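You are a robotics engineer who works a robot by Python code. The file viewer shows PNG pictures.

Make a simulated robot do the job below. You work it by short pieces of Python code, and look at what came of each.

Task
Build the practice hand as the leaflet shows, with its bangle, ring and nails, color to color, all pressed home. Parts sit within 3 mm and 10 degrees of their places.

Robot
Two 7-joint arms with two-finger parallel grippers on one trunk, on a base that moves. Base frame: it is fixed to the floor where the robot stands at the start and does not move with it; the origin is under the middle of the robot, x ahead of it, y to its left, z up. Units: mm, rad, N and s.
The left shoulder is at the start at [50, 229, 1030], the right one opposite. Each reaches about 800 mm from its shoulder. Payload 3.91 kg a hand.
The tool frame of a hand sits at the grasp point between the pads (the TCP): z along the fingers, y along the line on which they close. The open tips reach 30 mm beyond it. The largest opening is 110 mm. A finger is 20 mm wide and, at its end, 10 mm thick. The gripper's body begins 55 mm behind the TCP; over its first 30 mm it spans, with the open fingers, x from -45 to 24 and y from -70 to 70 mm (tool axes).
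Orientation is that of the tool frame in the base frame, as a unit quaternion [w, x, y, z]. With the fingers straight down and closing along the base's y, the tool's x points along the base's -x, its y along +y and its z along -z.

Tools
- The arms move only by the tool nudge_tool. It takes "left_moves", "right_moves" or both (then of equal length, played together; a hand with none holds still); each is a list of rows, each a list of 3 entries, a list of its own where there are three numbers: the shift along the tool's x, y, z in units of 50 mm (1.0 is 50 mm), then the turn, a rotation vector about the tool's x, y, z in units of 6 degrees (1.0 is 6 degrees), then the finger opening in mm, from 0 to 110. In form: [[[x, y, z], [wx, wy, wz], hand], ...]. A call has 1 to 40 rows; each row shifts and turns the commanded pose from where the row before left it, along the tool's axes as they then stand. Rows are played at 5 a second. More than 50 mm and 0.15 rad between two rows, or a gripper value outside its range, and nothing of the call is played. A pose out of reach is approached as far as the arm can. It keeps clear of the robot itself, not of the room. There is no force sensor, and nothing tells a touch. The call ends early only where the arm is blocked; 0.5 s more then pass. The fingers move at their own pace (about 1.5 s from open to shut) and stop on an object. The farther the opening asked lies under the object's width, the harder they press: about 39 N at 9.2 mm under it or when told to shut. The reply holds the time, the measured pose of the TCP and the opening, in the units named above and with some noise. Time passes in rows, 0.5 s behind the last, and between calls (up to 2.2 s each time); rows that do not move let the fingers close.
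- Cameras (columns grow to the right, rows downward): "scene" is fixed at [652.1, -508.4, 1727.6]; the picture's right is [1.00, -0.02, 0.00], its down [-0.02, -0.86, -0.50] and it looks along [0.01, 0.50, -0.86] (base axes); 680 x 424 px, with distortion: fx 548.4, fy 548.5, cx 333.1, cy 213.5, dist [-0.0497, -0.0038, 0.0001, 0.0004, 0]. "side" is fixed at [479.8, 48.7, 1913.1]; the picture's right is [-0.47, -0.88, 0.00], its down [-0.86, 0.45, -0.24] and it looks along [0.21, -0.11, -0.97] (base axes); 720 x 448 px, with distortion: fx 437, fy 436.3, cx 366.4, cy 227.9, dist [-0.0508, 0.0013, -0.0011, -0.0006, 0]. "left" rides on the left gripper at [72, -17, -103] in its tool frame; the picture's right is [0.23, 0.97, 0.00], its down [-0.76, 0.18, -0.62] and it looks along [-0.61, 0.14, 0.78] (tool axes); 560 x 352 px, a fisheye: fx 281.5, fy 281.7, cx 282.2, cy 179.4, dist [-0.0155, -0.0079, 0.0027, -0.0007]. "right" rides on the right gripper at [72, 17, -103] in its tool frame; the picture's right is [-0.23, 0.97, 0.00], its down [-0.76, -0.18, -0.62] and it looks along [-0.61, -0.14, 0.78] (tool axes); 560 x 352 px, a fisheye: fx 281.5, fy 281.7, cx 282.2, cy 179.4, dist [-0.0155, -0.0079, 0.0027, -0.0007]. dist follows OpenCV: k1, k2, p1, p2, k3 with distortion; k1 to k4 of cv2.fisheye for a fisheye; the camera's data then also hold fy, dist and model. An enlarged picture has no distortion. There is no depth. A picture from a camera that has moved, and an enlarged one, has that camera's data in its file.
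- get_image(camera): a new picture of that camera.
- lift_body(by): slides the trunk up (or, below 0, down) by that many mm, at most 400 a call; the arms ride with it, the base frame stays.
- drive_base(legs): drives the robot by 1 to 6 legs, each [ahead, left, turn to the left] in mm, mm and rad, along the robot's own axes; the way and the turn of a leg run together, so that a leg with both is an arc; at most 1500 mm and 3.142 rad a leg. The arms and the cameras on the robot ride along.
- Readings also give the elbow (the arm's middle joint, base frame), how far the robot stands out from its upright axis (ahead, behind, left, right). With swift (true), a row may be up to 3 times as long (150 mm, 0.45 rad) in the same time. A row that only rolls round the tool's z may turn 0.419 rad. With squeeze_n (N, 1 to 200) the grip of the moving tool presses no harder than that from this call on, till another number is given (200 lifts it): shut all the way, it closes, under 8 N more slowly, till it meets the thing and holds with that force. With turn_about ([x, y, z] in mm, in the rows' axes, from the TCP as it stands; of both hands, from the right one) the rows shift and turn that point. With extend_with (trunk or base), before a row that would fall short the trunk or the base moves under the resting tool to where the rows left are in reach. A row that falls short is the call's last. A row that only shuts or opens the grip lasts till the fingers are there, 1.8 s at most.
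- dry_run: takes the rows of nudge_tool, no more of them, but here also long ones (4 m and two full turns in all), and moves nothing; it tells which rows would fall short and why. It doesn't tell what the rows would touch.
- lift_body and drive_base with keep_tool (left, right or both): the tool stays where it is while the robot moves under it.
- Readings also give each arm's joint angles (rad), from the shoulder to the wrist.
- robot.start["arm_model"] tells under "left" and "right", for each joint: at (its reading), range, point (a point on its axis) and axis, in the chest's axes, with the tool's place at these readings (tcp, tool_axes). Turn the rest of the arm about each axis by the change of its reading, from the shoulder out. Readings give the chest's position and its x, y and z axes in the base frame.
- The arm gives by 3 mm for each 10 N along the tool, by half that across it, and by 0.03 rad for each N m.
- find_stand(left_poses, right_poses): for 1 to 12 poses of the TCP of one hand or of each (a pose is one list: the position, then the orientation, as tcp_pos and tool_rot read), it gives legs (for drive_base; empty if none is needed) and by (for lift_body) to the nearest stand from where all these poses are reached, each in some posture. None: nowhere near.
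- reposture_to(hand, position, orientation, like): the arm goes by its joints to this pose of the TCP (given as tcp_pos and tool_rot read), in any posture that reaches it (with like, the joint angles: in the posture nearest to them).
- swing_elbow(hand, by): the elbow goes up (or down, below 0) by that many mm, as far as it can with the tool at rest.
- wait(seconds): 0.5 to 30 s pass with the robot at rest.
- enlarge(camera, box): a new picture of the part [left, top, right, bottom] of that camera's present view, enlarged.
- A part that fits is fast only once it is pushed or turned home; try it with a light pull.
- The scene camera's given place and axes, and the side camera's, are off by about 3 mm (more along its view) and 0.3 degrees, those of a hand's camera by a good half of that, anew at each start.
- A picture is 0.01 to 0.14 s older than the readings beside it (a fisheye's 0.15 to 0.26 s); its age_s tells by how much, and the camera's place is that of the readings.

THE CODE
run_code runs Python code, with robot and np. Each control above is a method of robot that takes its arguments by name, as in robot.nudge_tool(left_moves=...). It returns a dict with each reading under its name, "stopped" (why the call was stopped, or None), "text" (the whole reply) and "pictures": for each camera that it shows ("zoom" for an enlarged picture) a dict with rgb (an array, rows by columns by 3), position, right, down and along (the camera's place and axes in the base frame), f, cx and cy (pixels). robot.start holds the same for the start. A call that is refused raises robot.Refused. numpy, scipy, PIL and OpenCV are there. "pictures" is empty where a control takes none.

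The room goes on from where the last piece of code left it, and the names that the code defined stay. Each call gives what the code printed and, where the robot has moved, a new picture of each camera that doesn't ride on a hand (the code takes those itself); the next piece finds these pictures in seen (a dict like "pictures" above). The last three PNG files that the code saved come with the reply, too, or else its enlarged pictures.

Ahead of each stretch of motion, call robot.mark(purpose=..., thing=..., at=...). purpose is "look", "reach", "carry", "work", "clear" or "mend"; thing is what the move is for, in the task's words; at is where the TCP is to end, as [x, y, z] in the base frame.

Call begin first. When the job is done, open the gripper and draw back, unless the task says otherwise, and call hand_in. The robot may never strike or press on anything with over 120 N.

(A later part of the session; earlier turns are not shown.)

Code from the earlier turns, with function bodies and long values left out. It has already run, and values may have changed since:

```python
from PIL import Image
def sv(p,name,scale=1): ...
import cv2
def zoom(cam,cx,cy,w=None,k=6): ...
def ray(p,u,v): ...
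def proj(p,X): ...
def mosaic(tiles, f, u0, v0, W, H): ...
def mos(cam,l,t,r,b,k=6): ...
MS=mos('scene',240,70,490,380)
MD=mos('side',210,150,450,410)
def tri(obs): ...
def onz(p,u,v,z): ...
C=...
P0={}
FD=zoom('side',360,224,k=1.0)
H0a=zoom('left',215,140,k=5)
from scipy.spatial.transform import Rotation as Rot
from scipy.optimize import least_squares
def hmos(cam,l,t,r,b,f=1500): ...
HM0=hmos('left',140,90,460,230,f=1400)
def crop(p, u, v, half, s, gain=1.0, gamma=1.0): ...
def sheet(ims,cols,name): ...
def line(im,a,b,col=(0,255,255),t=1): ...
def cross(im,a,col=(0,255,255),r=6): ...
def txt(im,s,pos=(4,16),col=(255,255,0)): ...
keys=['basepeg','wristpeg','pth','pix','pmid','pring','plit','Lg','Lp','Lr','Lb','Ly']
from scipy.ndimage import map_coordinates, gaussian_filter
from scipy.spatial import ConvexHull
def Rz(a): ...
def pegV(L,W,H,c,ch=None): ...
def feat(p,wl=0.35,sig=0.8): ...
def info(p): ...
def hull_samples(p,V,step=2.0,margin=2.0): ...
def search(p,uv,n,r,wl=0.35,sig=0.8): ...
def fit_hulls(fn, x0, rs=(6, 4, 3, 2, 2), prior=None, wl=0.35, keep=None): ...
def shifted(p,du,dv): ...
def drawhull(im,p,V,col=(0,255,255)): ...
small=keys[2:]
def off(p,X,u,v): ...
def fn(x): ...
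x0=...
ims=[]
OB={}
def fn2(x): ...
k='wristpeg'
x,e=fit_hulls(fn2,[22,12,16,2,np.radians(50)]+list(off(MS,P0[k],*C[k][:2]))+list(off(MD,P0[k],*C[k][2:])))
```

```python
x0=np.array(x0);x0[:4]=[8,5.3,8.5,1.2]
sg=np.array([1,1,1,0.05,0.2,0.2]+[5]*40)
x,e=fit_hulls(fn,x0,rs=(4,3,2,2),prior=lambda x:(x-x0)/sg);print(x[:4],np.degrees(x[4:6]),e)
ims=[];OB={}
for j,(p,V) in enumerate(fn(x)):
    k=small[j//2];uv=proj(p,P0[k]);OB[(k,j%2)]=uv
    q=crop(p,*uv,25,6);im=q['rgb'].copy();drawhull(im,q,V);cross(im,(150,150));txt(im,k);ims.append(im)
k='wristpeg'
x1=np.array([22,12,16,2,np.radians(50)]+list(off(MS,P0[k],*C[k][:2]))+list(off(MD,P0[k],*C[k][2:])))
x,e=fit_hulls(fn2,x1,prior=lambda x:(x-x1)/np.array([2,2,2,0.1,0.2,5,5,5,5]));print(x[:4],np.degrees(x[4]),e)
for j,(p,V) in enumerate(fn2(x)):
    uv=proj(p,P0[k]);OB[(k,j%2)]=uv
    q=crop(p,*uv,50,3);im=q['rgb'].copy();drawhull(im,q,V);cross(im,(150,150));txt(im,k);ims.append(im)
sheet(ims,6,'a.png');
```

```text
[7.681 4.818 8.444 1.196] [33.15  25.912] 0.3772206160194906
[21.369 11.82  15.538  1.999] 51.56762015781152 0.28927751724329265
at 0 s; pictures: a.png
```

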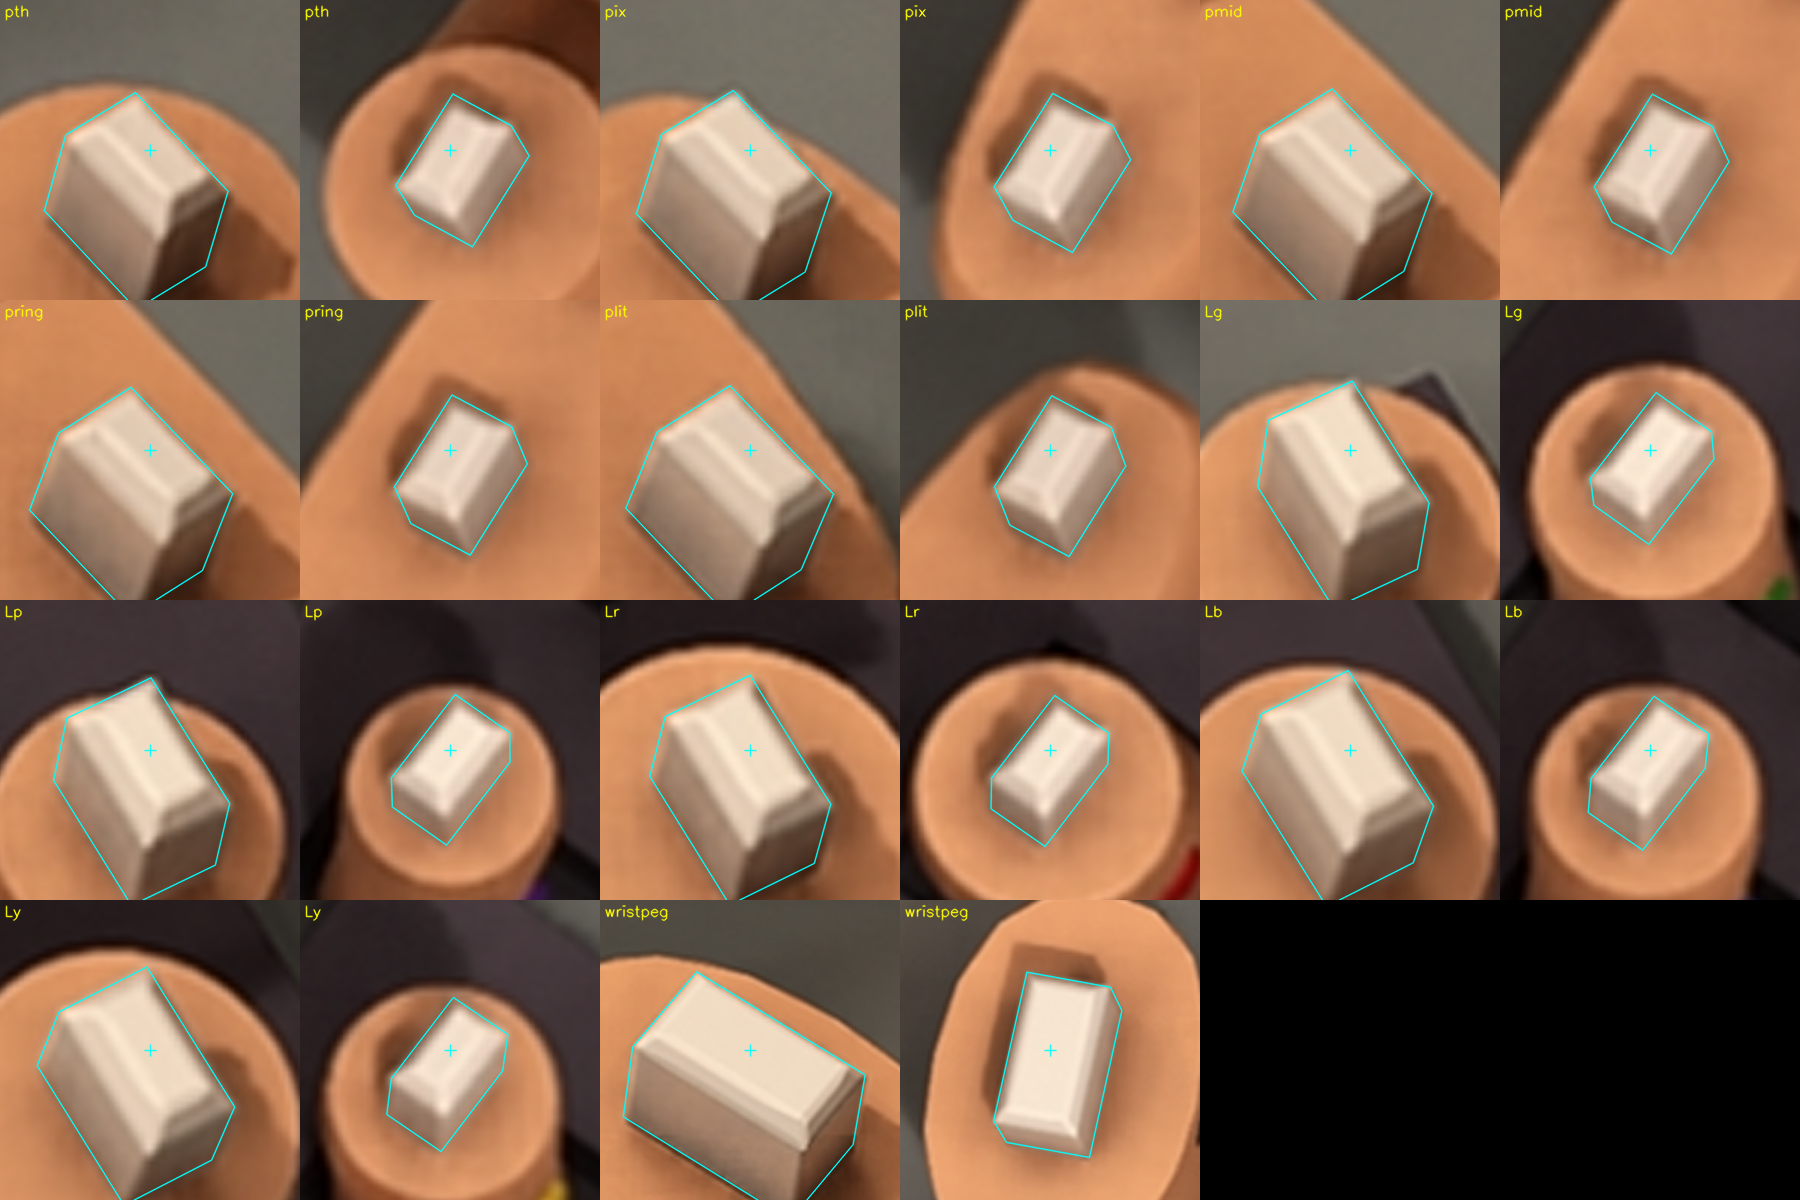

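```python
def centroid(p,u,v,r,test):
    a=np.asarray(p['rgb']).astype(float);u0,v0=int(u-r),int(v-r)
    s=a[max(v0,0):v0+2*r,max(u0,0):u0+2*r];m=test(s[...,0],s[...,1],s[...,2])
    ys,xs=np.nonzero(m);return np.array([xs.mean()+max(u0,0),ys.mean()+max(v0,0)]),m.sum()
white=lambda R,G,B:(G>165)
green=lambda R,G,B:(G>R*1.05)&(G>B*1.5)
black=lambda R,G,B:(R<60)
OBS=[]
def add(p,g,stop,name,uv,s=1.0): OBS.append((p,g,stop,name,np.array(uv,float),s))
for (k,j),uv in OB.items(): add((MS,MD)[j],('scene','side')[j],None,k,uv,0.5)
add(MS,'scene',None,'basepeg',centroid(MS,475,793,40,white)[0],0.5);add(MD,'side',None,'basepeg',centroid(MD,775,767,40,white)[0],0.5)
add(H0a,'left',0,'basepeg',(295.8,348.8),1.5)
# lettering
def textc(p,box,thr):
    a=np.asarray(p['rgb']).astype(float);l,t,r,b=box;m=np.zeros(a.shape[:2],bool);m[t:b,l:r]=a[t:b,l:r,2]>thr
    ys,xs=np.nonzero(m);X=np.array([onz(p,x,y,809) for x,y in zip(xs,ys)])
    d=np.array([-np.sin(.32),np.cos(.32),0]);s=X@d;X=X[np.abs((X-np.median(X,0))@np.array([d[1],-d[0],0]))<5.5];s=X@d
    mid=(s.min()+s.max())/2
    c=X.mean(0);print('text',c,np.degrees(np.arctan2(*np.linalg.svd(X[:,:2]-c[:2],full_matrices=False)[2][0][::-1])),s.max()-s.min())
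    return proj(p,c)
add(MS,'scene',None,'text',textc(MS,(325,772,405,930),140),0.7);add(MD,'side',None,'text',textc(MD,(788,778,897,890),140),0.7);add(H0a,'left',0,'text',textc(H0a,(180,198,372,240),150),0.7)
for p,g,s,uv in((MS,'scene',None,(821,1075)),(MD,'side',None,(879,440)),(HM0,'left',0,(126,600))): c=centroid(p,*uv,16,green);print(c);add(p,g,s,'Lgdot',c[0],1.5)
for p,g,s,uv in((MS,'scene',None,(836,776)),(MD,'side',None,(654,518)),(HM0,'left',0,(427,694))): c=centroid(p,*uv,11,lambda R,G,B:R<90);print(c);add(p,g,s,'wdot',c[0],1.)
for k,uv in {'pinkb':(886,657),'yelb':(856,320),'redb':(1044,304),'tealb':(1234,287),'greenb':(1215,477),'ring':(1672,175)}.items():
    add(MS,'scene',None,k,C[k][:2],2);add(MD,'side',None,k,C[k][2:],2);add(HM0,'left',0,k,uv,2)
for k in ['bangle','leafc','t1','t2','t4']:
    add(MS,'scene',None,k,C[k][:2],2.5);add(MD,'side',None,k,C[k][2:],2.5)
add(HM0,'left',0,'t2',(250,616),2.5)
CAL={g:np.zeros(6) for g in('scene','side','left')}
def Rc(p): 
    R=np.array([p['right'],p['down'],p['along']],float).T
    u,_,vt=np.linalg.svd(R);return u@vt
def corr(p,c,s=None):
    R=Rc(p);q=dict(p);pos=np.array(p['position'])+R@c[:3];R2=R@Rot.from_rotvec(c[3:]*1e-3).as_matrix()
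    if s is not None:
        tcp=np.array(p['position'])+R@TCPC
        Rs=Rot.from_rotvec(s[3:]*1e-3).as_matrix();pos=tcp+Rs@(pos-tcp)+s[:3];R2=Rs@R2
    q.update(position=pos,right=R2[:,0],down=R2[:,1],along=R2[:,2]);return q
# camera in tool frame (nominal)
al=-np.array([72,-17,-103.0])+np.array([0,0,0.]);
Rt0=Rot.from_quat([0.001,1,0,0]).as_matrix()
RCT=Rt0.T@Rc(H0a);print(RCT.T)
PCT=np.array([72,-17,-103.]);TCPC=-RCT.T@PCT
EXTRA=[]
def BA(verbose=True):
    names=sorted({o[3] for o in OBS});stops=sorted({o[2] for o in OBS if o[2] is not None})
    X0=[tri([(o[0],*o[4]) for o in OBS if o[3]==n])[0] for n in names]
    x0=np.concatenate([CAL['scene'],CAL['side'],CAL['left'],np.zeros(6*len(stops)),np.ravel(X0)])
    ni={n:i for i,n in enumerate(names)};si={s:i for i,s in enumerate(stops)};gi={'scene':0,'side':1,'left':2}
    ns=18+6*len(stops)
    def res(x):
        o=[x[:18]/np.array([2.5,2.5,4,4.5,4.5,4.5]*2+[1.5,1.5,2,2.7,2.7,2.7]),x[18:ns]/np.tile([.4,.4,.4,1.5,1.5,1.5],len(stops))]
        X=x[ns:].reshape(-1,3);cache={}
        for p,g,s,n,uv,sg in OBS:
            if id(p) not in cache: cache[id(p)]=corr({k:p[k] for k in('position','right','down','along','f','cx','cy')},x[6*gi[g]:6*gi[g]+6],None if s is None else x[18+6*si[s]:24+6*si[s]])
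            o.append((proj(cache[id(p)],X[ni[n]])-uv)/sg)
        for e in EXTRA: o.append(np.atleast_1d(e({n:X[i] for n,i in ni.items()},x)))
        return np.concatenate(o)
    s=least_squares(res,x0,loss='soft_l1',f_scale=2);x=s.x
    for g,i in gi.items(): CAL[g]=x[6*i:6*i+6]
    PT={n:x[ns+3*i:ns+3*i+3] for n,i in ni.items()};ST={k:x[18+6*i:24+6*i] for k,i in si.items()}
    if verbose:
        sd=np.sqrt(np.diag(np.linalg.inv(s.jac.T@s.jac)))
        for g,i in gi.items(): print(g,CAL[g],'+-',sd[6*i:6*i+6])
        print(ST)
        r=s.fun[ns:ns+2*len(OBS)].reshape(-1,2)
        print('rms',np.sqrt((r**2).mean()),[(o[1],o[2],o[3],np.round(e,1)) for o,e in zip(OBS,r) if np.abs(e).max()>2])
    return PT,ST
EXTRA.append(lambda P,x:np.array([P[k][2]-P['pix'][2] for k in('pmid','pring','plit')])/0.2)
EXTRA.append(lambda P,x:np.array([P[k][2]-P['pinkb'][2] for k in('yelb','redb','tealb','greenb')])/0.7)
PT,ST=BA()
for k,v in PT.items(): print(k,v)
```

```text
text [602.566  25.828 809.   ] -71.38819916970851 55.8973066114402
text [603.521  27.972 809.   ] 108.71428148179142 56.345671417905635
text [606.653  23.23  809.   ] -71.56154046260912 57.05539996024069
(array([ 819.153, 1073.427]), np.int64(157))
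(array([878.057, 437.943]), np.int64(53))
(array([125.266, 600.36 ]), np.int64(214))
(array([835.385, 775.984]), np.int64(182))
(array([653.452, 518.226]), np.int64(31))
(array([426.357, 694.635]), np.int64(126))
[[ 0.229  0.974  0.001]
 [-0.761  0.179 -0.623]
 [-0.607  0.142  0.782]]
scene [ 0.617 -1.424 -4.109  1.072 -1.143  2.357] +- [2.11  2.255 3.24  2.367 2.363 2.605]
side [-0.076  0.695  3.068  0.279  2.043 -0.154] +- [2.148 2.192 3.043 2.346 2.416 2.27 ]
left [-0.223 -0.281  0.152 -0.813  1.386  1.03 ] +- [1.411 1.435 1.815 2.524 2.483 2.283]
{0: array([-0.008, -0.018, -0.017,  0.603, -0.153,  0.031])}
rms 0.4654371114392734 [('side', None, 'text', array([ 1.7, -2.7]))]
Lb [ 797.118 -162.717  859.691]
Lg [747.818 -59.072 862.756]
Lgdot [740.557 -62.979 832.183]
Lp [766.01  -97.398 848.845]
Lr [ 778.6   -124.03   847.987]
Ly [ 811.838 -193.888  856.89 ]
bangle [857.112 163.86  815.945]
basepeg [636.772  39.168 834.777]
greenb [589.389 245.573 869.807]
leafc [923.802 206.303 808.517]
pinkb [674.593 175.752 869.72 ]
pix [874.     54.034 899.867]
plit [910.465  -0.837 899.861]
pmid [886.163  35.754 899.881]
pring [898.321  17.456 899.853]
pth [860.133  74.696 862.217]
redb [549.812 182.766 869.578]
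ring [500.165 357.357 812.731]
t1 [621.529 -94.454 812.062]
t2 [757.466 -29.512 812.519]
t4 [ 706.893 -274.091  813.217]
tealb [534.63  226.983 869.716]
text [602.198  25.252 816.061]
wdot [751.442  37.134 842.195]
wristpeg [762.589  51.192 871.549]
yelb [564.811 138.232 869.604]
at 0 s; pictures: none, as the robot has not moved
```

```python
def Rtool(psi):
    y=np.array([np.cos(psi),np.sin(psi),0]);z=np.array([0,0,-1.]);return np.array([np.cross(y,z),y,z]).T
def quat(R): q=Rot.from_matrix(R).as_quat();return [q[3],q[0],q[1],q[2]]
def fromq(q): return Rot.from_quat([q[1],q[2],q[3],q[0]]).as_matrix()
d2r=np.radians
poses={'wrist':([763,51,860],51.6),'base':([637,39,870],18.5),'bangle':([857,164,835],0),'palm':([892,27,890],33.5),'palmup':([892,27,990],33.5),'ring':([500,357,835],18.5),'Ly':([812,-194,860],25.6),'Lyup':([812,-194,940],25.6),'Np':([713,-244,870],25.6),'top':([637,39,1110],18.5),'thumbtop':([615,100,1070],18.5)}
r=robot.find_stand(left_poses=[list(p)+quat(Rtool(d2r(a))) for p,a in poses.values()]);print(r['text'])
AM=robot.start['arm_model']
def FK(q,side='left'):
    m=AM[side];R=np.eye(3);t=np.zeros(3);pts=[]
    for i in range(7):
        a=np.array(m['axis'][i]);a=a/np.linalg.norm(a);p=np.array(m['point'][i]);pts.append(R@p+t)
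        Ri=Rot.from_rotvec(a*(q[i]-m['at'][i])).as_matrix();t=t+R@(p-Ri@p);R=R@Ri
    return R@np.array(m['tcp'])+t,R@np.array(m['tool_axes']).T,np.array(pts)
def IK(p,R,q0,side='left'):
    rg=np.array(AM[side]['range']);mid=rg.mean(1);hw=(rg[:,1]-rg[:,0])/2
    def res(q):
        P,Q,_=FK(q,side);return np.concatenate([P-p,200*Rot.from_matrix(Q@R.T).as_rotvec(),0.5*((q-mid)/hw)**3])
    s=least_squares(res,np.clip(q0,rg[:,0]+.01,rg[:,1]-.01),bounds=(rg[:,0],rg[:,1]));return s.x,np.linalg.norm(s.fun[:6])
for st in [(335,-90,0,170),(335,-70,-0.1,170),(330,-90,0.1,170),(320,-60,-0.15,200)]:
    print(st)
    for k,(p,a) in poses.items():
        Rb=Rz(st[2]);pl=Rb.T@(np.array(p)-[st[0],st[1],1028.4+st[3]]);q,e=IK(pl,Rb.T@Rtool(d2r(a)),AM['left']['at'])
        print('  ',k,np.round(q,2),round(e,1),np.round(Rb@FK(q)[2][3]+[st[0],st[1],1028.4+st[3]]))
for u,v in [(895,415),(1090,590),(1420,865)]: print('right table edge',onz(FD,u/2,v/2,803))
```

```text
legs: [[375.0, -150.0, 0.0]]
by: 100.0
(335, -90, 0, 170)
   wrist [ 1.25  0.66 -1.64  1.78  1.26 -1.37  0.49] 0.0 [ 630.  312. 1116.]
   base [ 1.23  0.74 -1.74  2.23  1.12 -1.42  0.3 ] 0.0 [ 612.  334. 1114.]
   bangle [ 1.17  0.7  -1.49  1.34  1.31 -1.33 -0.92] 0.0 [ 615.  325. 1102.]
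   palm [ 1.35  0.36 -1.59  1.16  1.42 -1.4  -0.17] 0.0 [ 675.  228. 1133.]
   palmup [ 1.59  0.39 -1.67  1.24  1.62 -1.49 -0.14] 0.0 [ 679.  238. 1203.]
   ring [ 0.15  1.93 -1.24  2.24  1.07 -0.53 -0.55] 0.0 [ 378.  436. 1288.]
   Ly [ 1.25 -0.17 -1.59  0.94  1.29 -1.41  0.02] 0.0 [ 671.   67. 1103.]
   Lyup [ 1.46 -0.13 -1.64  1.07  1.5  -1.47  0.08] 0.0 [ 687.   78. 1162.]
   Np [ 1.25 -0.23 -1.66  1.22  1.28 -1.45  0.36] 0.0 [ 667.   50. 1102.]
   top [ 2.04  0.76 -1.66  2.29  1.98 -1.53  0.26] 0.0 [ 599.  337. 1304.]
   thumbtop [ 1.94  1.03 -1.68  2.46  1.85 -1.55  0.17] 0.0 [ 552.  394. 1260.]
(335, -70, -0.1, 170)
   wrist [ 1.23  0.74 -1.63  1.85  1.24 -1.37  0.58] 0.0 [ 654.  323. 1116.]
   base [ 1.2   0.78 -1.74  2.28  1.09 -1.43  0.41] 0.0 [ 644.  335. 1112.]
   bangle [ 1.13  0.83 -1.47  1.46  1.3  -1.32 -0.82] 0.0 [ 632.  347. 1105.]
   palm [ 1.35  0.48 -1.59  1.27  1.42 -1.4  -0.07] 0.0 [ 696.  249. 1135.]
   palmup [ 1.6   0.51 -1.68  1.35  1.62 -1.49 -0.04] 0.0 [ 700.  257. 1205.]
   ring [ 0.07  1.99 -1.33  2.31  0.77 -0.41 -0.2 ] 0.0 [ 434.  443. 1305.]
   Ly [ 1.26 -0.09 -1.6   1.01  1.31 -1.41  0.1 ] 0.0 [ 694.   77. 1104.]
   Lyup [ 1.47 -0.05 -1.65  1.13  1.51 -1.46  0.16] 0.0 [ 709.   86. 1165.]
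   Np [ 1.26 -0.17 -1.67  1.24  1.3  -1.44  0.42] 0.0 [ 686.   52. 1105.]
   top [ 2.05  0.8  -1.65  2.34  1.99 -1.54  0.37] 0.0 [ 633.  340. 1302.]
   thumbtop [ 1.88  1.07 -1.6   2.51  1.86 -1.6   0.3 ] 3.0 [ 592.  398. 1248.]
(330, -90, 0.1, 170)
   wrist [ 1.28  0.51 -1.66  1.66  1.29 -1.37  0.42] 0.0 [ 611.  302. 1116.]
   base [ 1.28  0.62 -1.76  2.14  1.17 -1.4   0.23] 0.0 [ 591.  330. 1118.]
   bangle [ 1.2   0.52 -1.5   1.18  1.32 -1.34 -1.  ] 0.0 [ 602.  305. 1098.]
   palm [ 1.34  0.16 -1.56  0.96  1.4  -1.42 -0.28] 0.0 [ 654.  204. 1129.]
   palmup [ 1.57  0.2  -1.65  1.05  1.61 -1.51 -0.24] 0.0 [ 659.  216. 1198.]
   ring [ 0.18  1.8  -1.07  2.21  1.16 -0.73 -0.68] 0.0 [ 326.  447. 1253.]
   Ly [ 1.23 -0.36 -1.56  0.72  1.26 -1.42 -0.13] 0.0 [ 635.   43. 1103.]
   Lyup [ 1.43 -0.3  -1.61  0.87  1.46 -1.49 -0.04] 0.0 [ 653.   60. 1157.]
   Np [ 1.21 -0.35 -1.64  1.08  1.24 -1.47  0.24] 0.0 [ 633.   44. 1097.]
   top [ 2.02  0.63 -1.66  2.19  1.97 -1.51  0.18] 0.0 [ 575.  333. 1311.]
   thumbtop [ 1.93  0.88 -1.7   2.36  1.84 -1.52  0.11] 0.0 [ 532.  389. 1271.]
(320, -60, -0.15, 200)
   wrist [ 1.13  0.74 -1.58  1.78  1.18 -1.34  0.56] 0.0 [ 649.  319. 1125.]
   base [ 1.08  0.8  -1.69  2.2   1.01 -1.41  0.37] 0.0 [ 635.  334. 1118.]
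   bangle [ 1.04  0.82 -1.41  1.37  1.26 -1.28 -0.84] 0.0 [ 631.  339. 1117.]
   palm [ 1.27  0.48 -1.54  1.19  1.36 -1.37 -0.1 ] 0.0 [ 691.  241. 1144.]
   palmup [ 1.52  0.53 -1.65  1.31  1.56 -1.46 -0.05] 0.0 [ 699.  255. 1213.]
   ring [-0.01  1.88 -1.31  2.25  0.6  -0.42 -0.01] 0.0 [ 454.  456. 1305.]
   Ly [ 1.19 -0.1  -1.56  0.88  1.24 -1.37  0.04] 0.0 [ 678.   67. 1115.]
   Lyup [ 1.39 -0.04 -1.62  1.05  1.44 -1.44  0.12] 0.0 [ 699.   82. 1172.]
   Np [ 1.19 -0.16 -1.64  1.14  1.22 -1.42  0.37] 0.0 [ 670.   49. 1113.]
   top [ 1.97  0.82 -1.69  2.35  1.88 -1.51  0.4 ] 0.0 [ 642.  339. 1313.]
   thumbtop [ 1.73  1.09 -1.59  2.51  1.73 -1.59  0.32] 3.7 [ 600.  399. 1254.]
right table edge [ 671.088 -310.474  803.   ]
right table edge [ 340.905 -415.437  803.   ]
right table edge [-128.752 -586.034  803.   ]
at 0 s; pictures: scene, side
```

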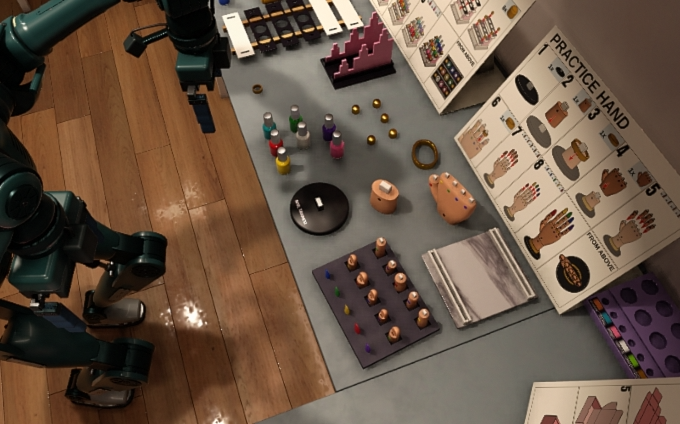

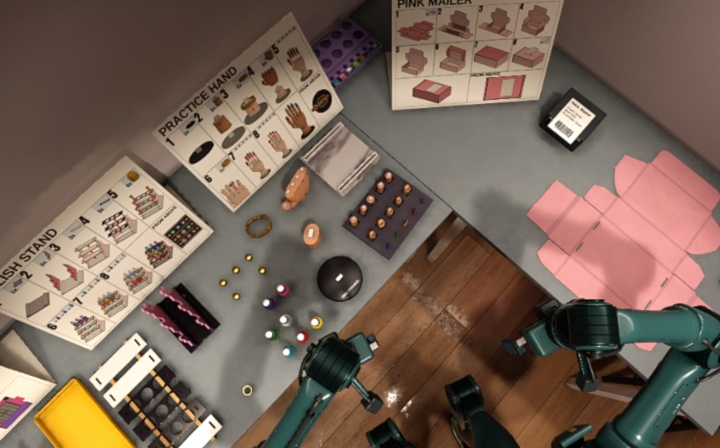

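```python
LOG=[]
def rd(r,h='left'): return np.array(r[h+'_tcp_pos'],float),fromq(r[h+'_tool_rot'])
def yawof(R): return np.degrees(np.arctan2(R[1,1],R[0,1]))
def show(r,h='left'):
    p,R=rd(r,h);print('t',r['clock'],h,p,'yaw %.2f'%yawof(R),'z-axis',R[:,2],'open',r[h+'_opening'],'stopped',r['stopped'])
robot.mark(purpose='reach',thing='wrist of the practice hand',at=[778,5,1227])
r=robot.lift_body(by=150);show(r)
r=robot.drive_base(legs=[[315,-120,0.04]]);show(r);show(r,'right');print(r['text']);LAST=r
```

```text
t 2.4 left [ 468.3  105.7 1225.8] yaw 89.89 z-axis [ 0.  0. -1.] open 109.9 stopped None
t 4.7 left [ 779.1    7.5 1227.8] yaw 92.06 z-axis [-0.     0.002 -1.   ] open 109.9 stopped None
t 4.7 right [ 669.9 -333.  1272.3] yaw 92.06 z-axis [ 0.004  0.002 -1.   ] open 109.8 stopped None
clock: 4.7
left_tcp_pos: [779.1, 7.5, 1227.8]
left_tool_rot: [0.0, -0.018, 1.0, 0.001]
left_opening: 109.9
left_joint angles: [1.918, 0.405, -1.309, 1.377, 1.834, -2.011, 1.073]
left_elbow: [626.4, 228.2, 1284.8]
right_tcp_pos: [669.9, -333.0, 1272.3]
right_tool_rot: [0.002, -0.018, 1.0, 0.001]
right_opening: 109.8
right_joint angles: [2.311, 0.887, -1.546, 1.806, -0.93, 2.011, -2.068]
right_elbow: [535.6, -565.5, 1325.2]
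trunk travel left (down, up): [-401.0, 102.0]
robot x, y, heading: [314.3, -113.3, 0.04]
stands out: [514.0, 295.0, 403.0, 519.0]
chest position: [315.0, -115.9, 1179.7]
chest axes: [[0.9993, 0.0367, 0.0011], [-0.0367, 0.9993, -0.0003], [-0.0011, 0.0002, 1.0]]
at 5 s; pictures: scene, side
```

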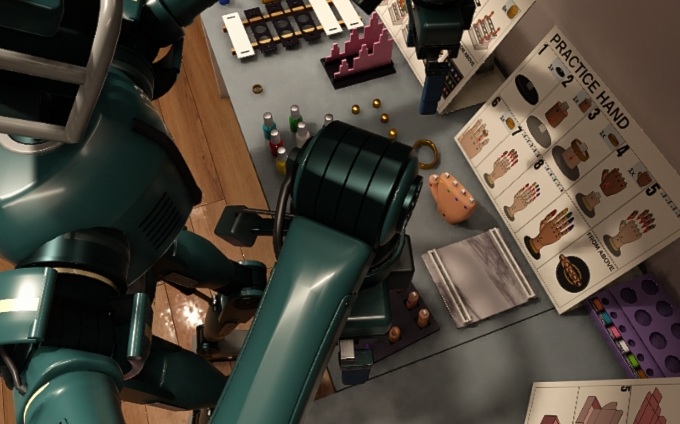

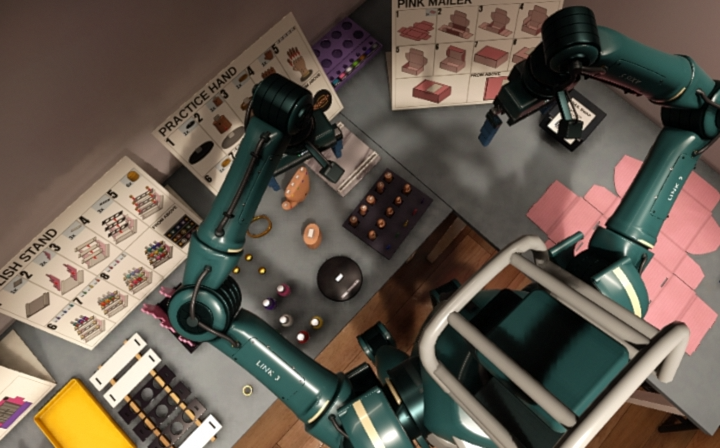

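```python
HM1=hmos('left',150,70,420,230,f=1500);print(info(HM1),HM1['rgb'].shape);sv(HM1,'a.png')
for u,v in [(780,230),(1065,210)]: print('mailer leaflet',onz(FD,u/2,v/2,803))
p=corr(HM1,CAL['left'])
for k,v in PT.items(): print(k,np.round(proj(p,v)))
```

```text
{'position': array([ 707.2,  -11.8, 1331.4]), 'right': array([-0.262,  0.965, -0.001]), 'down': array([0.754, 0.205, 0.624]), 'along': array([ 0.602,  0.163, -0.782]), 'f': 1500, 'cx': np.float64(814.0822865713992), 'cy': np.float64(678.8632187667368), 'age_s': 0.224} (977, 1669, 3)
mailer leaflet [ 997.583 -305.98   803.   ]
mailer leaflet [ 827.326 -697.717  803.   ]
Lb [ 175. -291.]
Lg [ 592. -384.]
Lgdot [ 596. -429.]
Lp [ 444. -353.]
Lr [ 339. -330.]
Ly [  58. -265.]
bangle [1187.  183.]
basepeg [1099. -815.]
greenb [2075. -786.]
leafc [1214.  370.]
pinkb [1578. -428.]
pix [879. 244.]
plit [674. 310.]
pmid [810. 267.]
pring [741. 288.]
pth [951. 172.]
redb [ 1966. -1169.]
ring [ 2617. -1099.]
t1 [  560. -1107.]
t2 [ 708. -324.]
t4 [-238. -885.]
tealb [ 2210. -1193.]
text [ 1087. -1028.]
wdot [ 941. -263.]
wristpeg [ 985. -185.]
yelb [ 1724. -1147.]
at 5 s; pictures: a.png
```

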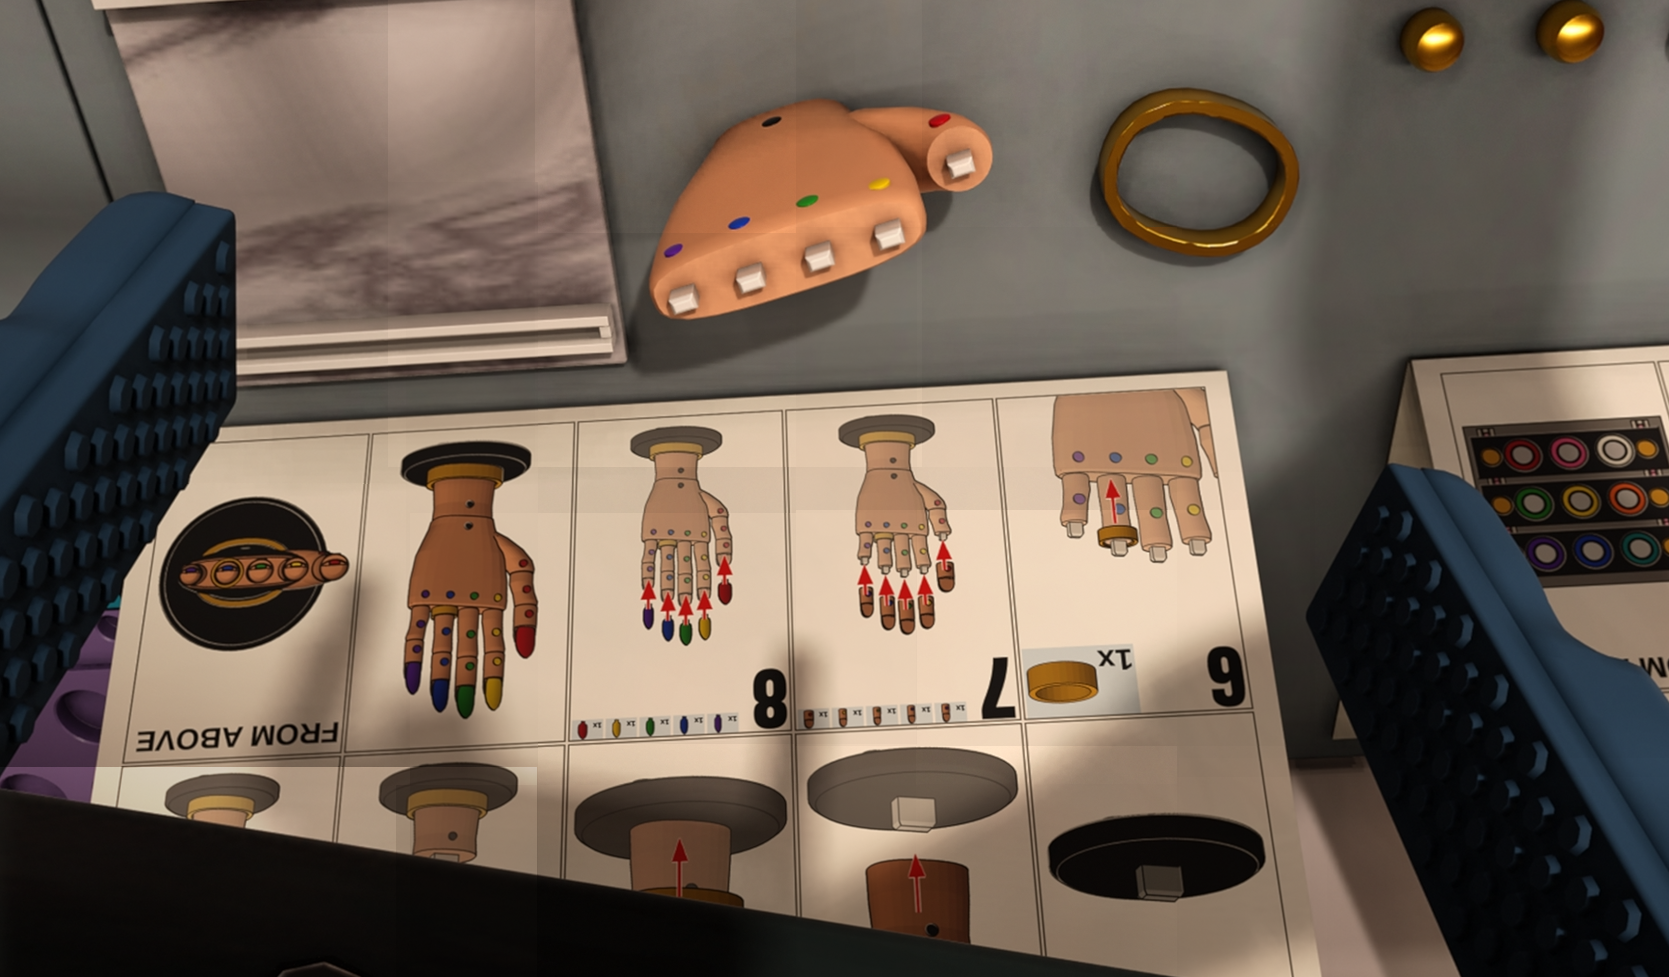

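```python
SM=(7.7,4.85,8.45,1.2);BG=(21.4,11.8,15.5,2.0)
def fitpeg(p,X,yaw,dims,uv=None,rs=(6,4,3,2),freeyaw=False,keep=None,wl=0.35):
    X=np.array(X,float);o=np.zeros(2) if uv is None else off(p,X,*uv)
    def fn(x): return [(shifted(p,*x[:2]),pegV(*dims)@Rz(x[2]).T+X)]
    x,e=fit_hulls(fn,[o[0],o[1],d2r(yaw)],rs=rs,prior=lambda x:np.array([(x[2]-d2r(yaw))/(0.1 if freeyaw else 1e-4)]),keep=keep,wl=wl)
    q,V=fn(x)[0];uv=proj(q,X);half=np.ptp(proj(q,V),axis=0).max()*0.9
    c=crop(q,*uv,half,150/half);im=c['rgb'].copy();drawhull(im,c,V);cross(im,proj(c,X))
    return uv,np.degrees(x[2]),e,im
HM1b=hmos('left',170,0,400,90,f=1200);sv(HM1b,'b.png')
ims=[]
for k in ['pth','pix','pmid','pring','plit']:
    uv,y,e,im=fitpeg(HM1,PT[k],33.5,SM,proj(corr(HM1,CAL['left']),PT[k])+[9,-5]);ims.append(im);print(k,uv,e);add(HM1,'left',1,k,uv,0.5)
add(HM1,'left',1,'leafc',(1226,372),2)
sheet(ims,5,'a.png')
p=corr(HM1b,CAL['left'])
for k,v in PT.items(): print(k,np.round(proj(p,v)),end=';')
```

```text
pth [961.526 168.815] 0.47796499674301507
pix [889.836 240.37 ] 0.3054612109363758
pmid [819.35  262.582] 0.3314474175026429
pring [750.266 284.366] 0.2875450069699818
plit [682.524 305.675] 0.26479301201781796
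Lb [ 93. 198.];Lg [427. 124.];Lgdot [430.  88.];Lp [308. 148.];Lr [225. 167.];Ly [ -0. 219.];bangle [903. 577.];basepeg [ 833. -221.];greenb [1613. -198.];leafc [925. 727.];pinkb [1216.   89.];pix [657. 627.];plit [493. 679.];pmid [601. 644.];pring [547. 662.];pth [714. 569.];redb [1526. -504.];ring [2047. -448.];t1 [ 401. -455.];t2 [520. 172.];t4 [-237. -277.];tealb [1721. -524.];text [ 823. -391.];wdot [706. 221.];wristpeg [742. 283.];yelb [1333. -487.];
at 5 s; pictures: b.png, a.png
```

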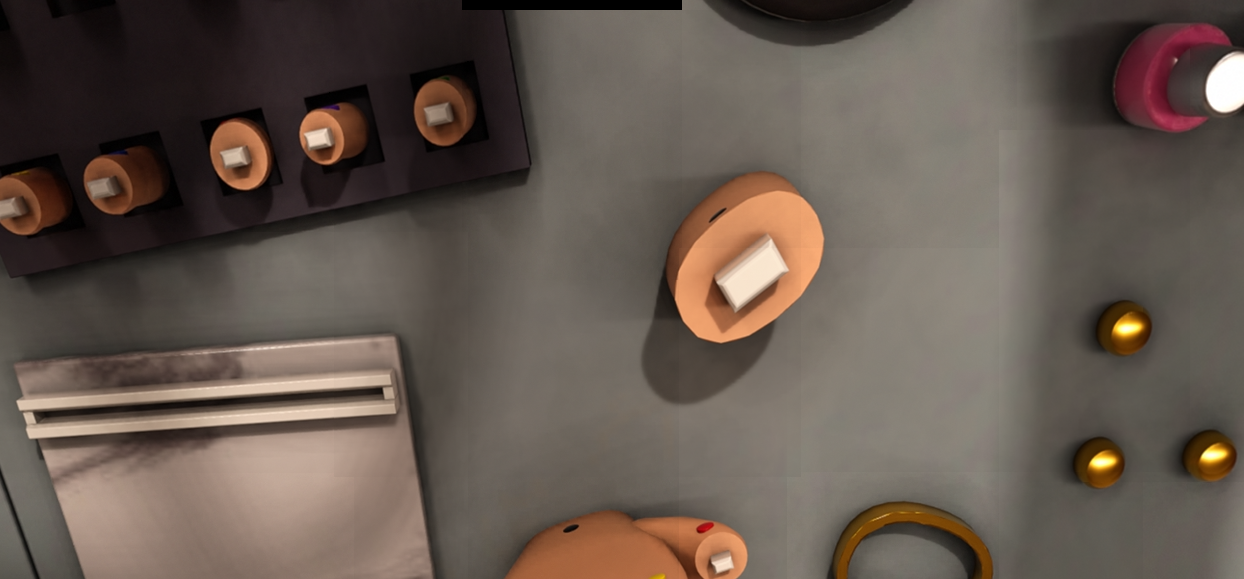

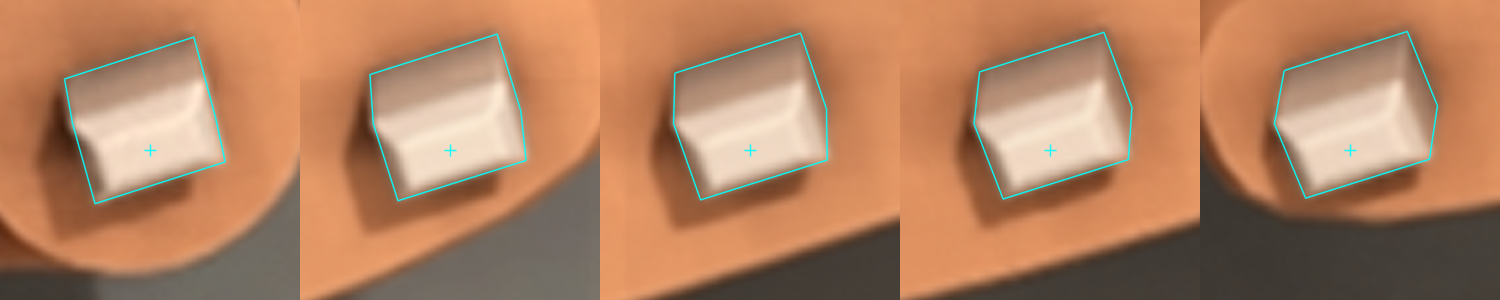

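```python
ims=[]
for k,uv,y,dm in [('wristpeg',(753,275),51.6,BG),('Lg',(438,115),25.7,SM),('Lp',(316,139),25.7,SM),('Lr',(233,157),25.7,SM),('Lb',(102,187),25.7,SM)]:
    uv,y,e,im=fitpeg(HM1b,PT[k],y,dm,uv,rs=(4,3,2),freeyaw=True);ims.append(im);print(k,uv,y,e);add(HM1b,'left',1,k,uv,0.6)
add(HM1b,'left',1,'t2',(531,167),2.5)
sheet(ims,5,'a.png')
PT,ST=BA()
for k,v in PT.items(): print(k,v)
def ortho(p,c,z,yaw,half,s):
    # top view on plane z; picture up = part X (normal), picture left = part Y
    hx,hy=(half,half) if np.isscalar(half) else half
    jj,ii=np.meshgrid(np.arange(int(2*hy*s)),np.arange(int(2*hx*s)))
    L=np.stack([hx-ii/s,hy-jj/s,0*ii],-1)@Rz(d2r(yaw)).T+[c[0],c[1],z]
    uv=proj(p,L).astype(np.float32)
    return cv2.remap(np.asarray(p['rgb']),uv[...,0],uv[...,1],cv2.INTER_CUBIC)
def grid(im,half,s,step=10):
    hx,hy=(half,half) if np.isscalar(half) else half
    o=im.copy()
    for g in np.arange(-200,201,step):
        c=(0,255,255) if g==0 else (255,255,255)
        line(o,((hy-g)*s,0),((hy-g)*s,2*hx*s),c);line(o,(0,(hx-g)*s),(2*hy*s,(hx-g)*s),c)
    return (0.65*im+0.35*o).astype(np.uint8)
cS=corr(MS,CAL['scene']);cD=corr(MD,CAL['side']);c1=corr(HM1,CAL['left'],ST[1]);c1b=corr(HM1b,CAL['left'],ST[1])
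ims=[grid(ortho(p,PT['bangle'],PT['bangle'][2],0,40,7),40,7) for p in(cS,cD,c1)]
ims+=[grid(ortho(p,PT['wristpeg'],PT['wristpeg'][2]-15.5,51.6,40,7),40,7) for p in(cS,cD,c1b)]
sheet(ims,3,'b.png');
```

```text
wristpeg [752.741 276.928] 51.55472237229929 0.5270640645764015
Lg [436.923 114.978] 24.97541338918702 0.47083093373804363
Lp [316.345 139.82 ] 23.976062320248396 0.4011282775572399
Lr [232.049 158.292] 23.831571730897053 0.37052807417330874
Lb [ 99.007 188.994] 23.586685141418727 0.34035134479395796
scene [-1.525 -3.189 -2.422  1.233  1.132 -0.512] +- [2.041 2.416 2.185 2.45  2.082 2.151]
side [ 0.267  1.768  4.049  1.891  1.242 -1.295] +- [2.056 2.261 2.111 2.287 2.328 1.813]
left [-1.163  0.376  0.875 -3.015  1.207 -2.584] +- [1.46  1.383 1.739 2.408 2.279 1.985]
{0: array([-0.171,  0.193,  0.387,  2.024, -0.173, -0.345]), 1: array([ 0.247, -0.258, -0.399, -1.787, -0.653,  1.324])}
rms 0.49049230379275804 [('side', None, 'text', array([ 1.2, -2.7]))]
Lb [ 796.785 -161.71   863.888]
Lg [747.639 -58.481 866.48 ]
Lgdot [740.624 -62.148 835.532]
Lp [765.828 -96.673 852.817]
Lr [ 778.408 -123.151  851.971]
Ly [ 811.56  -192.642  860.942]
bangle [856.269 163.577 820.257]
basepeg [637.063  39.187 838.207]
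greenb [589.492 244.402 872.84 ]
leafc [922.891 206.309 813.247]
pinkb [674.425 175.227 872.791]
pix [872.955  54.278 903.921]
plit [909.399  -0.301 903.944]
pmid [885.115  36.089 903.929]
pring [897.269  17.893 903.918]
pth [859.296  74.863 866.297]
redb [550.201 181.809 872.661]
ring [500.827 355.679 815.313]
t1 [622.126 -93.929 815.688]
t2 [757.655 -28.657 815.841]
t4 [ 707.326 -272.649  817.242]
tealb [535.043 225.707 872.767]
text [602.75   25.359 819.439]
wdot [751.241  37.48  845.573]
wristpeg [762.184  51.324 875.268]
yelb [565.194 137.591 872.699]
at 5 s; pictures: a.png, b.png
```

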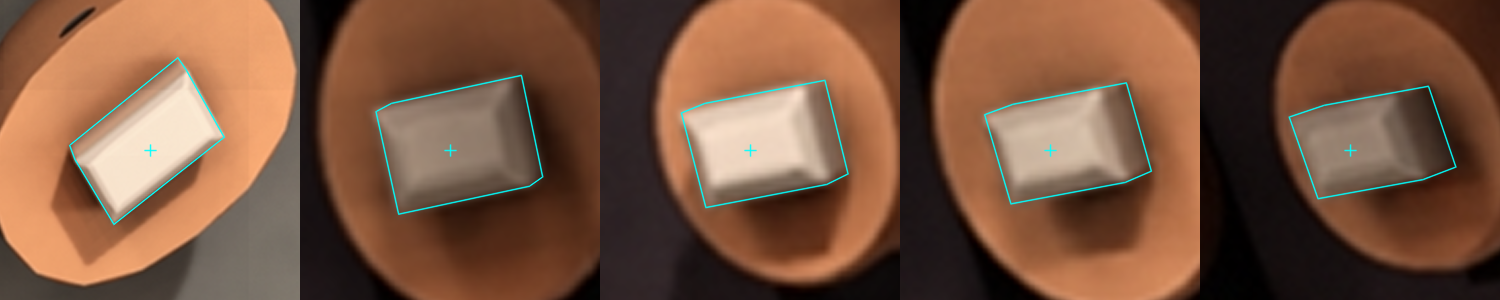

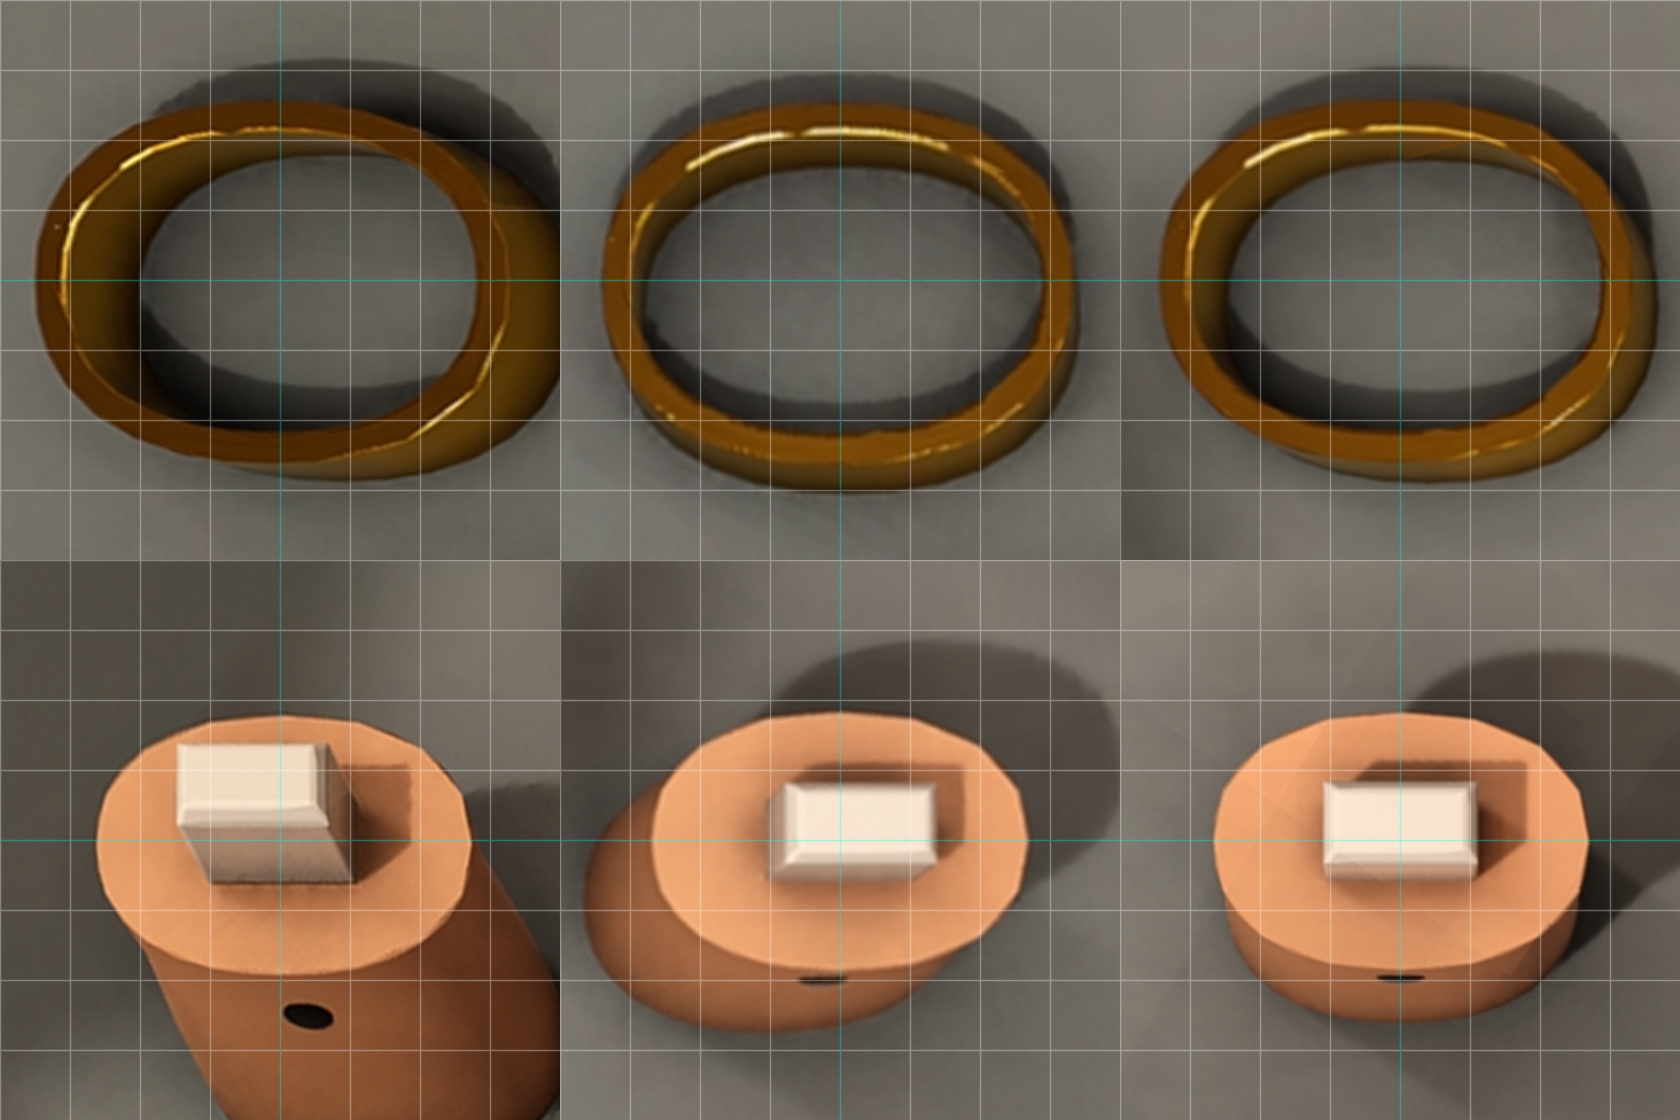

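```python
from scipy.spatial.transform import Slerp
CMD={h:rd(LAST,h) for h in('left','right')}
CMD['left']=(CMD['left'][0],Rtool(d2r(92.08)))
OPEN={'left':110,'right':110}
def blend(P,rad):
    P=[np.array(p,float) for p in P];out=[P[0]]
    rad=[rad]*len(P) if np.isscalar(rad) else [0]+list(rad)
    for i in range(1,len(P)-1):
        a,b,c=P[i-1],P[i],P[i+1];la=np.linalg.norm(b-a);lc=np.linalg.norm(c-b)
        ra=min(rad[i],la*(0.95 if i==1 else 0.5));rc=min(rad[i],lc*(0.95 if i==len(P)-2 else 0.5))
        s=b+(a-b)/la*ra;e=b+(c-b)/lc*rc
        for t in np.linspace(0,1,15): out.append((1-t)**2*s+2*t*(1-t)*b+t*t*e)
    out.append(P[-1]);return np.array(out)
def path(h,pts,R1=None,vmax=45,acc=14,rad=40,v0=0,rot=(0,1),n=None):
    p0,R0=CMD[h];R1=R0 if R1 is None else R1
    Q=blend([p0]+list(pts),rad);s=np.concatenate([[0],np.cumsum(np.linalg.norm(np.diff(Q,axis=0),axis=1))]);L=s[-1]
    rv=Rot.from_matrix(R0.T@R1).as_rotvec()
    g=np.linspace(0,L,400);v=np.minimum(vmax,np.minimum(np.sqrt(2*acc*g+1),np.sqrt(2*acc*(L-g)+1)))
    T=np.concatenate([[0],np.cumsum(np.diff(g)/(0.5*(v[1:]+v[:-1])))])
    N=max(1,int(np.ceil(T[-1]))) if n is None else n
    while True:
        ss=np.interp(np.linspace(0,T[-1],N+1),T,g) if L>1e-6 else np.zeros(N+1)
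        u=np.clip(((ss/L if L>20 else np.linspace(0,1,N+1))-rot[0])/(rot[1]-rot[0]),0,1)
        if np.diff(u).max()*np.linalg.norm(rv)<0.14 and np.diff(ss).max()<49: break
        N+=1
    return [(np.array([np.interp(x,s,Q[:,i]) for i in range(3)]),R0@Rot.from_rotvec(rv*t).as_matrix()) for x,t in zip(ss[1:],u[1:])]
def rows(h,poses,op):
    p,R=CMD[h];out=[];op=[op]*len(poses) if np.isscalar(op) else op
    for (p1,R1),o in zip(poses,op):
        out.append([list(map(float,R.T@(p1-p)/50)),list(map(float,Rot.from_matrix(R.T@R1).as_rotvec()/d2r(6))),float(o)]);p,R=p1,R1
    return out
def play(poses,op=None,rposes=None,quiet=False,**kw):
    global LAST
    op=OPEN['left'] if op is None else op
    a={'left_moves':rows('left',poses,op)}
    if rposes is not None: a['right_moves']=rows('right',rposes,OPEN['right'])
    r=robot.nudge_tool(**a,**kw);LAST=r
    CMD['left']=poses[-1];OPEN['left']=op if np.isscalar(op) else op[-1]
    if rposes is not None: CMD['right']=rposes[-1]
    p,R=rd(r);LOG.append((r['clock'],CMD['left'],p,R,r['left_opening']))
    if not quiet: print('t %.1f'%r['clock'],'cmd',np.round(CMD['left'][0],2),'meas-cmd',np.round(p-CMD['left'][0],2),'rot',np.round(1e3*Rot.from_matrix(R@CMD['left'][1].T).as_rotvec(),1),'open',r['left_opening'],'stop',r['stopped'])
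    return r
def camtcp(p):
    R=Rc(p)@RCT.T;return np.array(p['position'])-R@PCT,R
print(camtcp(H0a)[0]-robot.start['left_tcp_pos'],camtcp(HM1)[0]-LAST['left_tcp_pos'])
W=PT['wristpeg']
pl=path('left',[[W[0],W[1],980],[W[0],W[1],925]],Rtool(d2r(51.6)),rot=(0,0.85))
pr=path('right',[[530,-540,1110]],n=len(pl))
print(len(pl),len(pr))
d=robot.dry_run(left_moves=rows('left',pl,62),right_moves=rows('right',pr,110));print(d['text'])
```

```text
[-0.666 -0.744 -0.1  ] [-0.46   0.224  0.658]
10 10
right hand would fall short: row 6, 7, 8, 9, 10 (row 6: joint 1, 6 at its end (1 is at the shoulder); short by 21.0 mm and 0.0 rad; another posture of the arm reaches the last pose; with extend_with the robot looks for a place from which the rows are in reach)
at 5 s; pictures: scene, side
```

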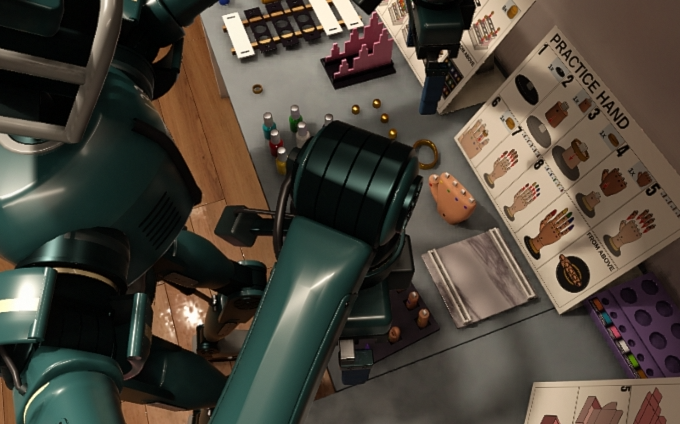

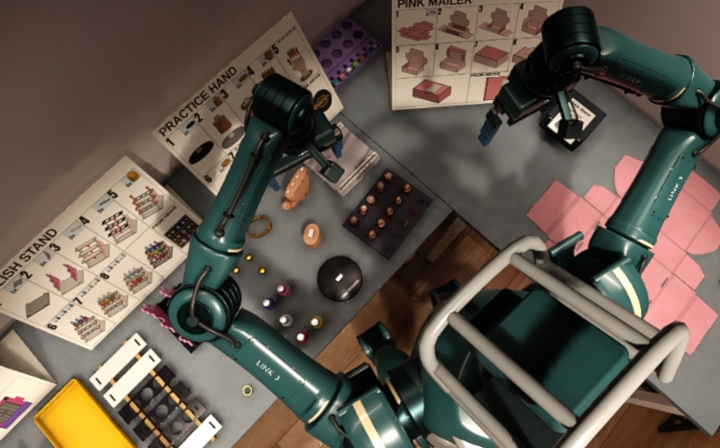

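```python
pr=path('right',[[640,-540,1070]],n=len(pl))
d=robot.dry_run(left_moves=rows('left',pl,62),right_moves=rows('right',pr,110));print(d['text'])
if 'short' not in d['text']:
    robot.mark(purpose='reach',thing='wrist of the practice hand',at=list(map(float,pl[-1][0])))
    r=play(pl,62,pr);print(r['text'])
    HM2=hmos('left',170,70,400,230,f=1500);sv(HM2,'a.png')
```

```text
every row is in reach
t 7.2 cmd [762.18  51.32 925.  ] meas-cmd [ 2.92  0.48 -1.3 ] rot [ 3.2  3.1 -0.5] open 62.4 stop None
clock: 7.2
left_tcp_pos: [765.1, 51.8, 923.7]
left_tool_rot: [-0.002, 0.329, 0.944, 0.001]
left_opening: 62.4
left_joint angles: [1.51, 0.674, -1.691, 1.775, 1.491, -1.428, 0.403]
left_elbow: [603.6, 301.8, 1162.7]
right_tcp_pos: [640.4, -539.3, 1068.8]
right_tool_rot: [0.001, -0.018, 1.0, 0.001]
right_opening: 109.8
right_joint angles: [2.187, 1.677, -1.862, 2.091, -1.461, 1.88, -2.702]
right_elbow: [378.1, -652.5, 1167.1]
left joints allow a turn about the tool's z of: [3.316, -2.618]
right joints allow a turn about the tool's z of: [5.585, -0.175]
trunk travel left (down, up): [-401.0, 102.0]
robot x, y, heading: [317.1, -116.5, 0.036]
stands out: [508.0, 295.0, 470.0, 599.0]
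chest position: [316.4, -116.5, 1177.2]
chest axes: [[0.9993, 0.0367, 0.0], [-0.0367, 0.9993, 0.0], [0.0, 0.0, 1.0]]
at 7 s; pictures: scene, side, a.png
```

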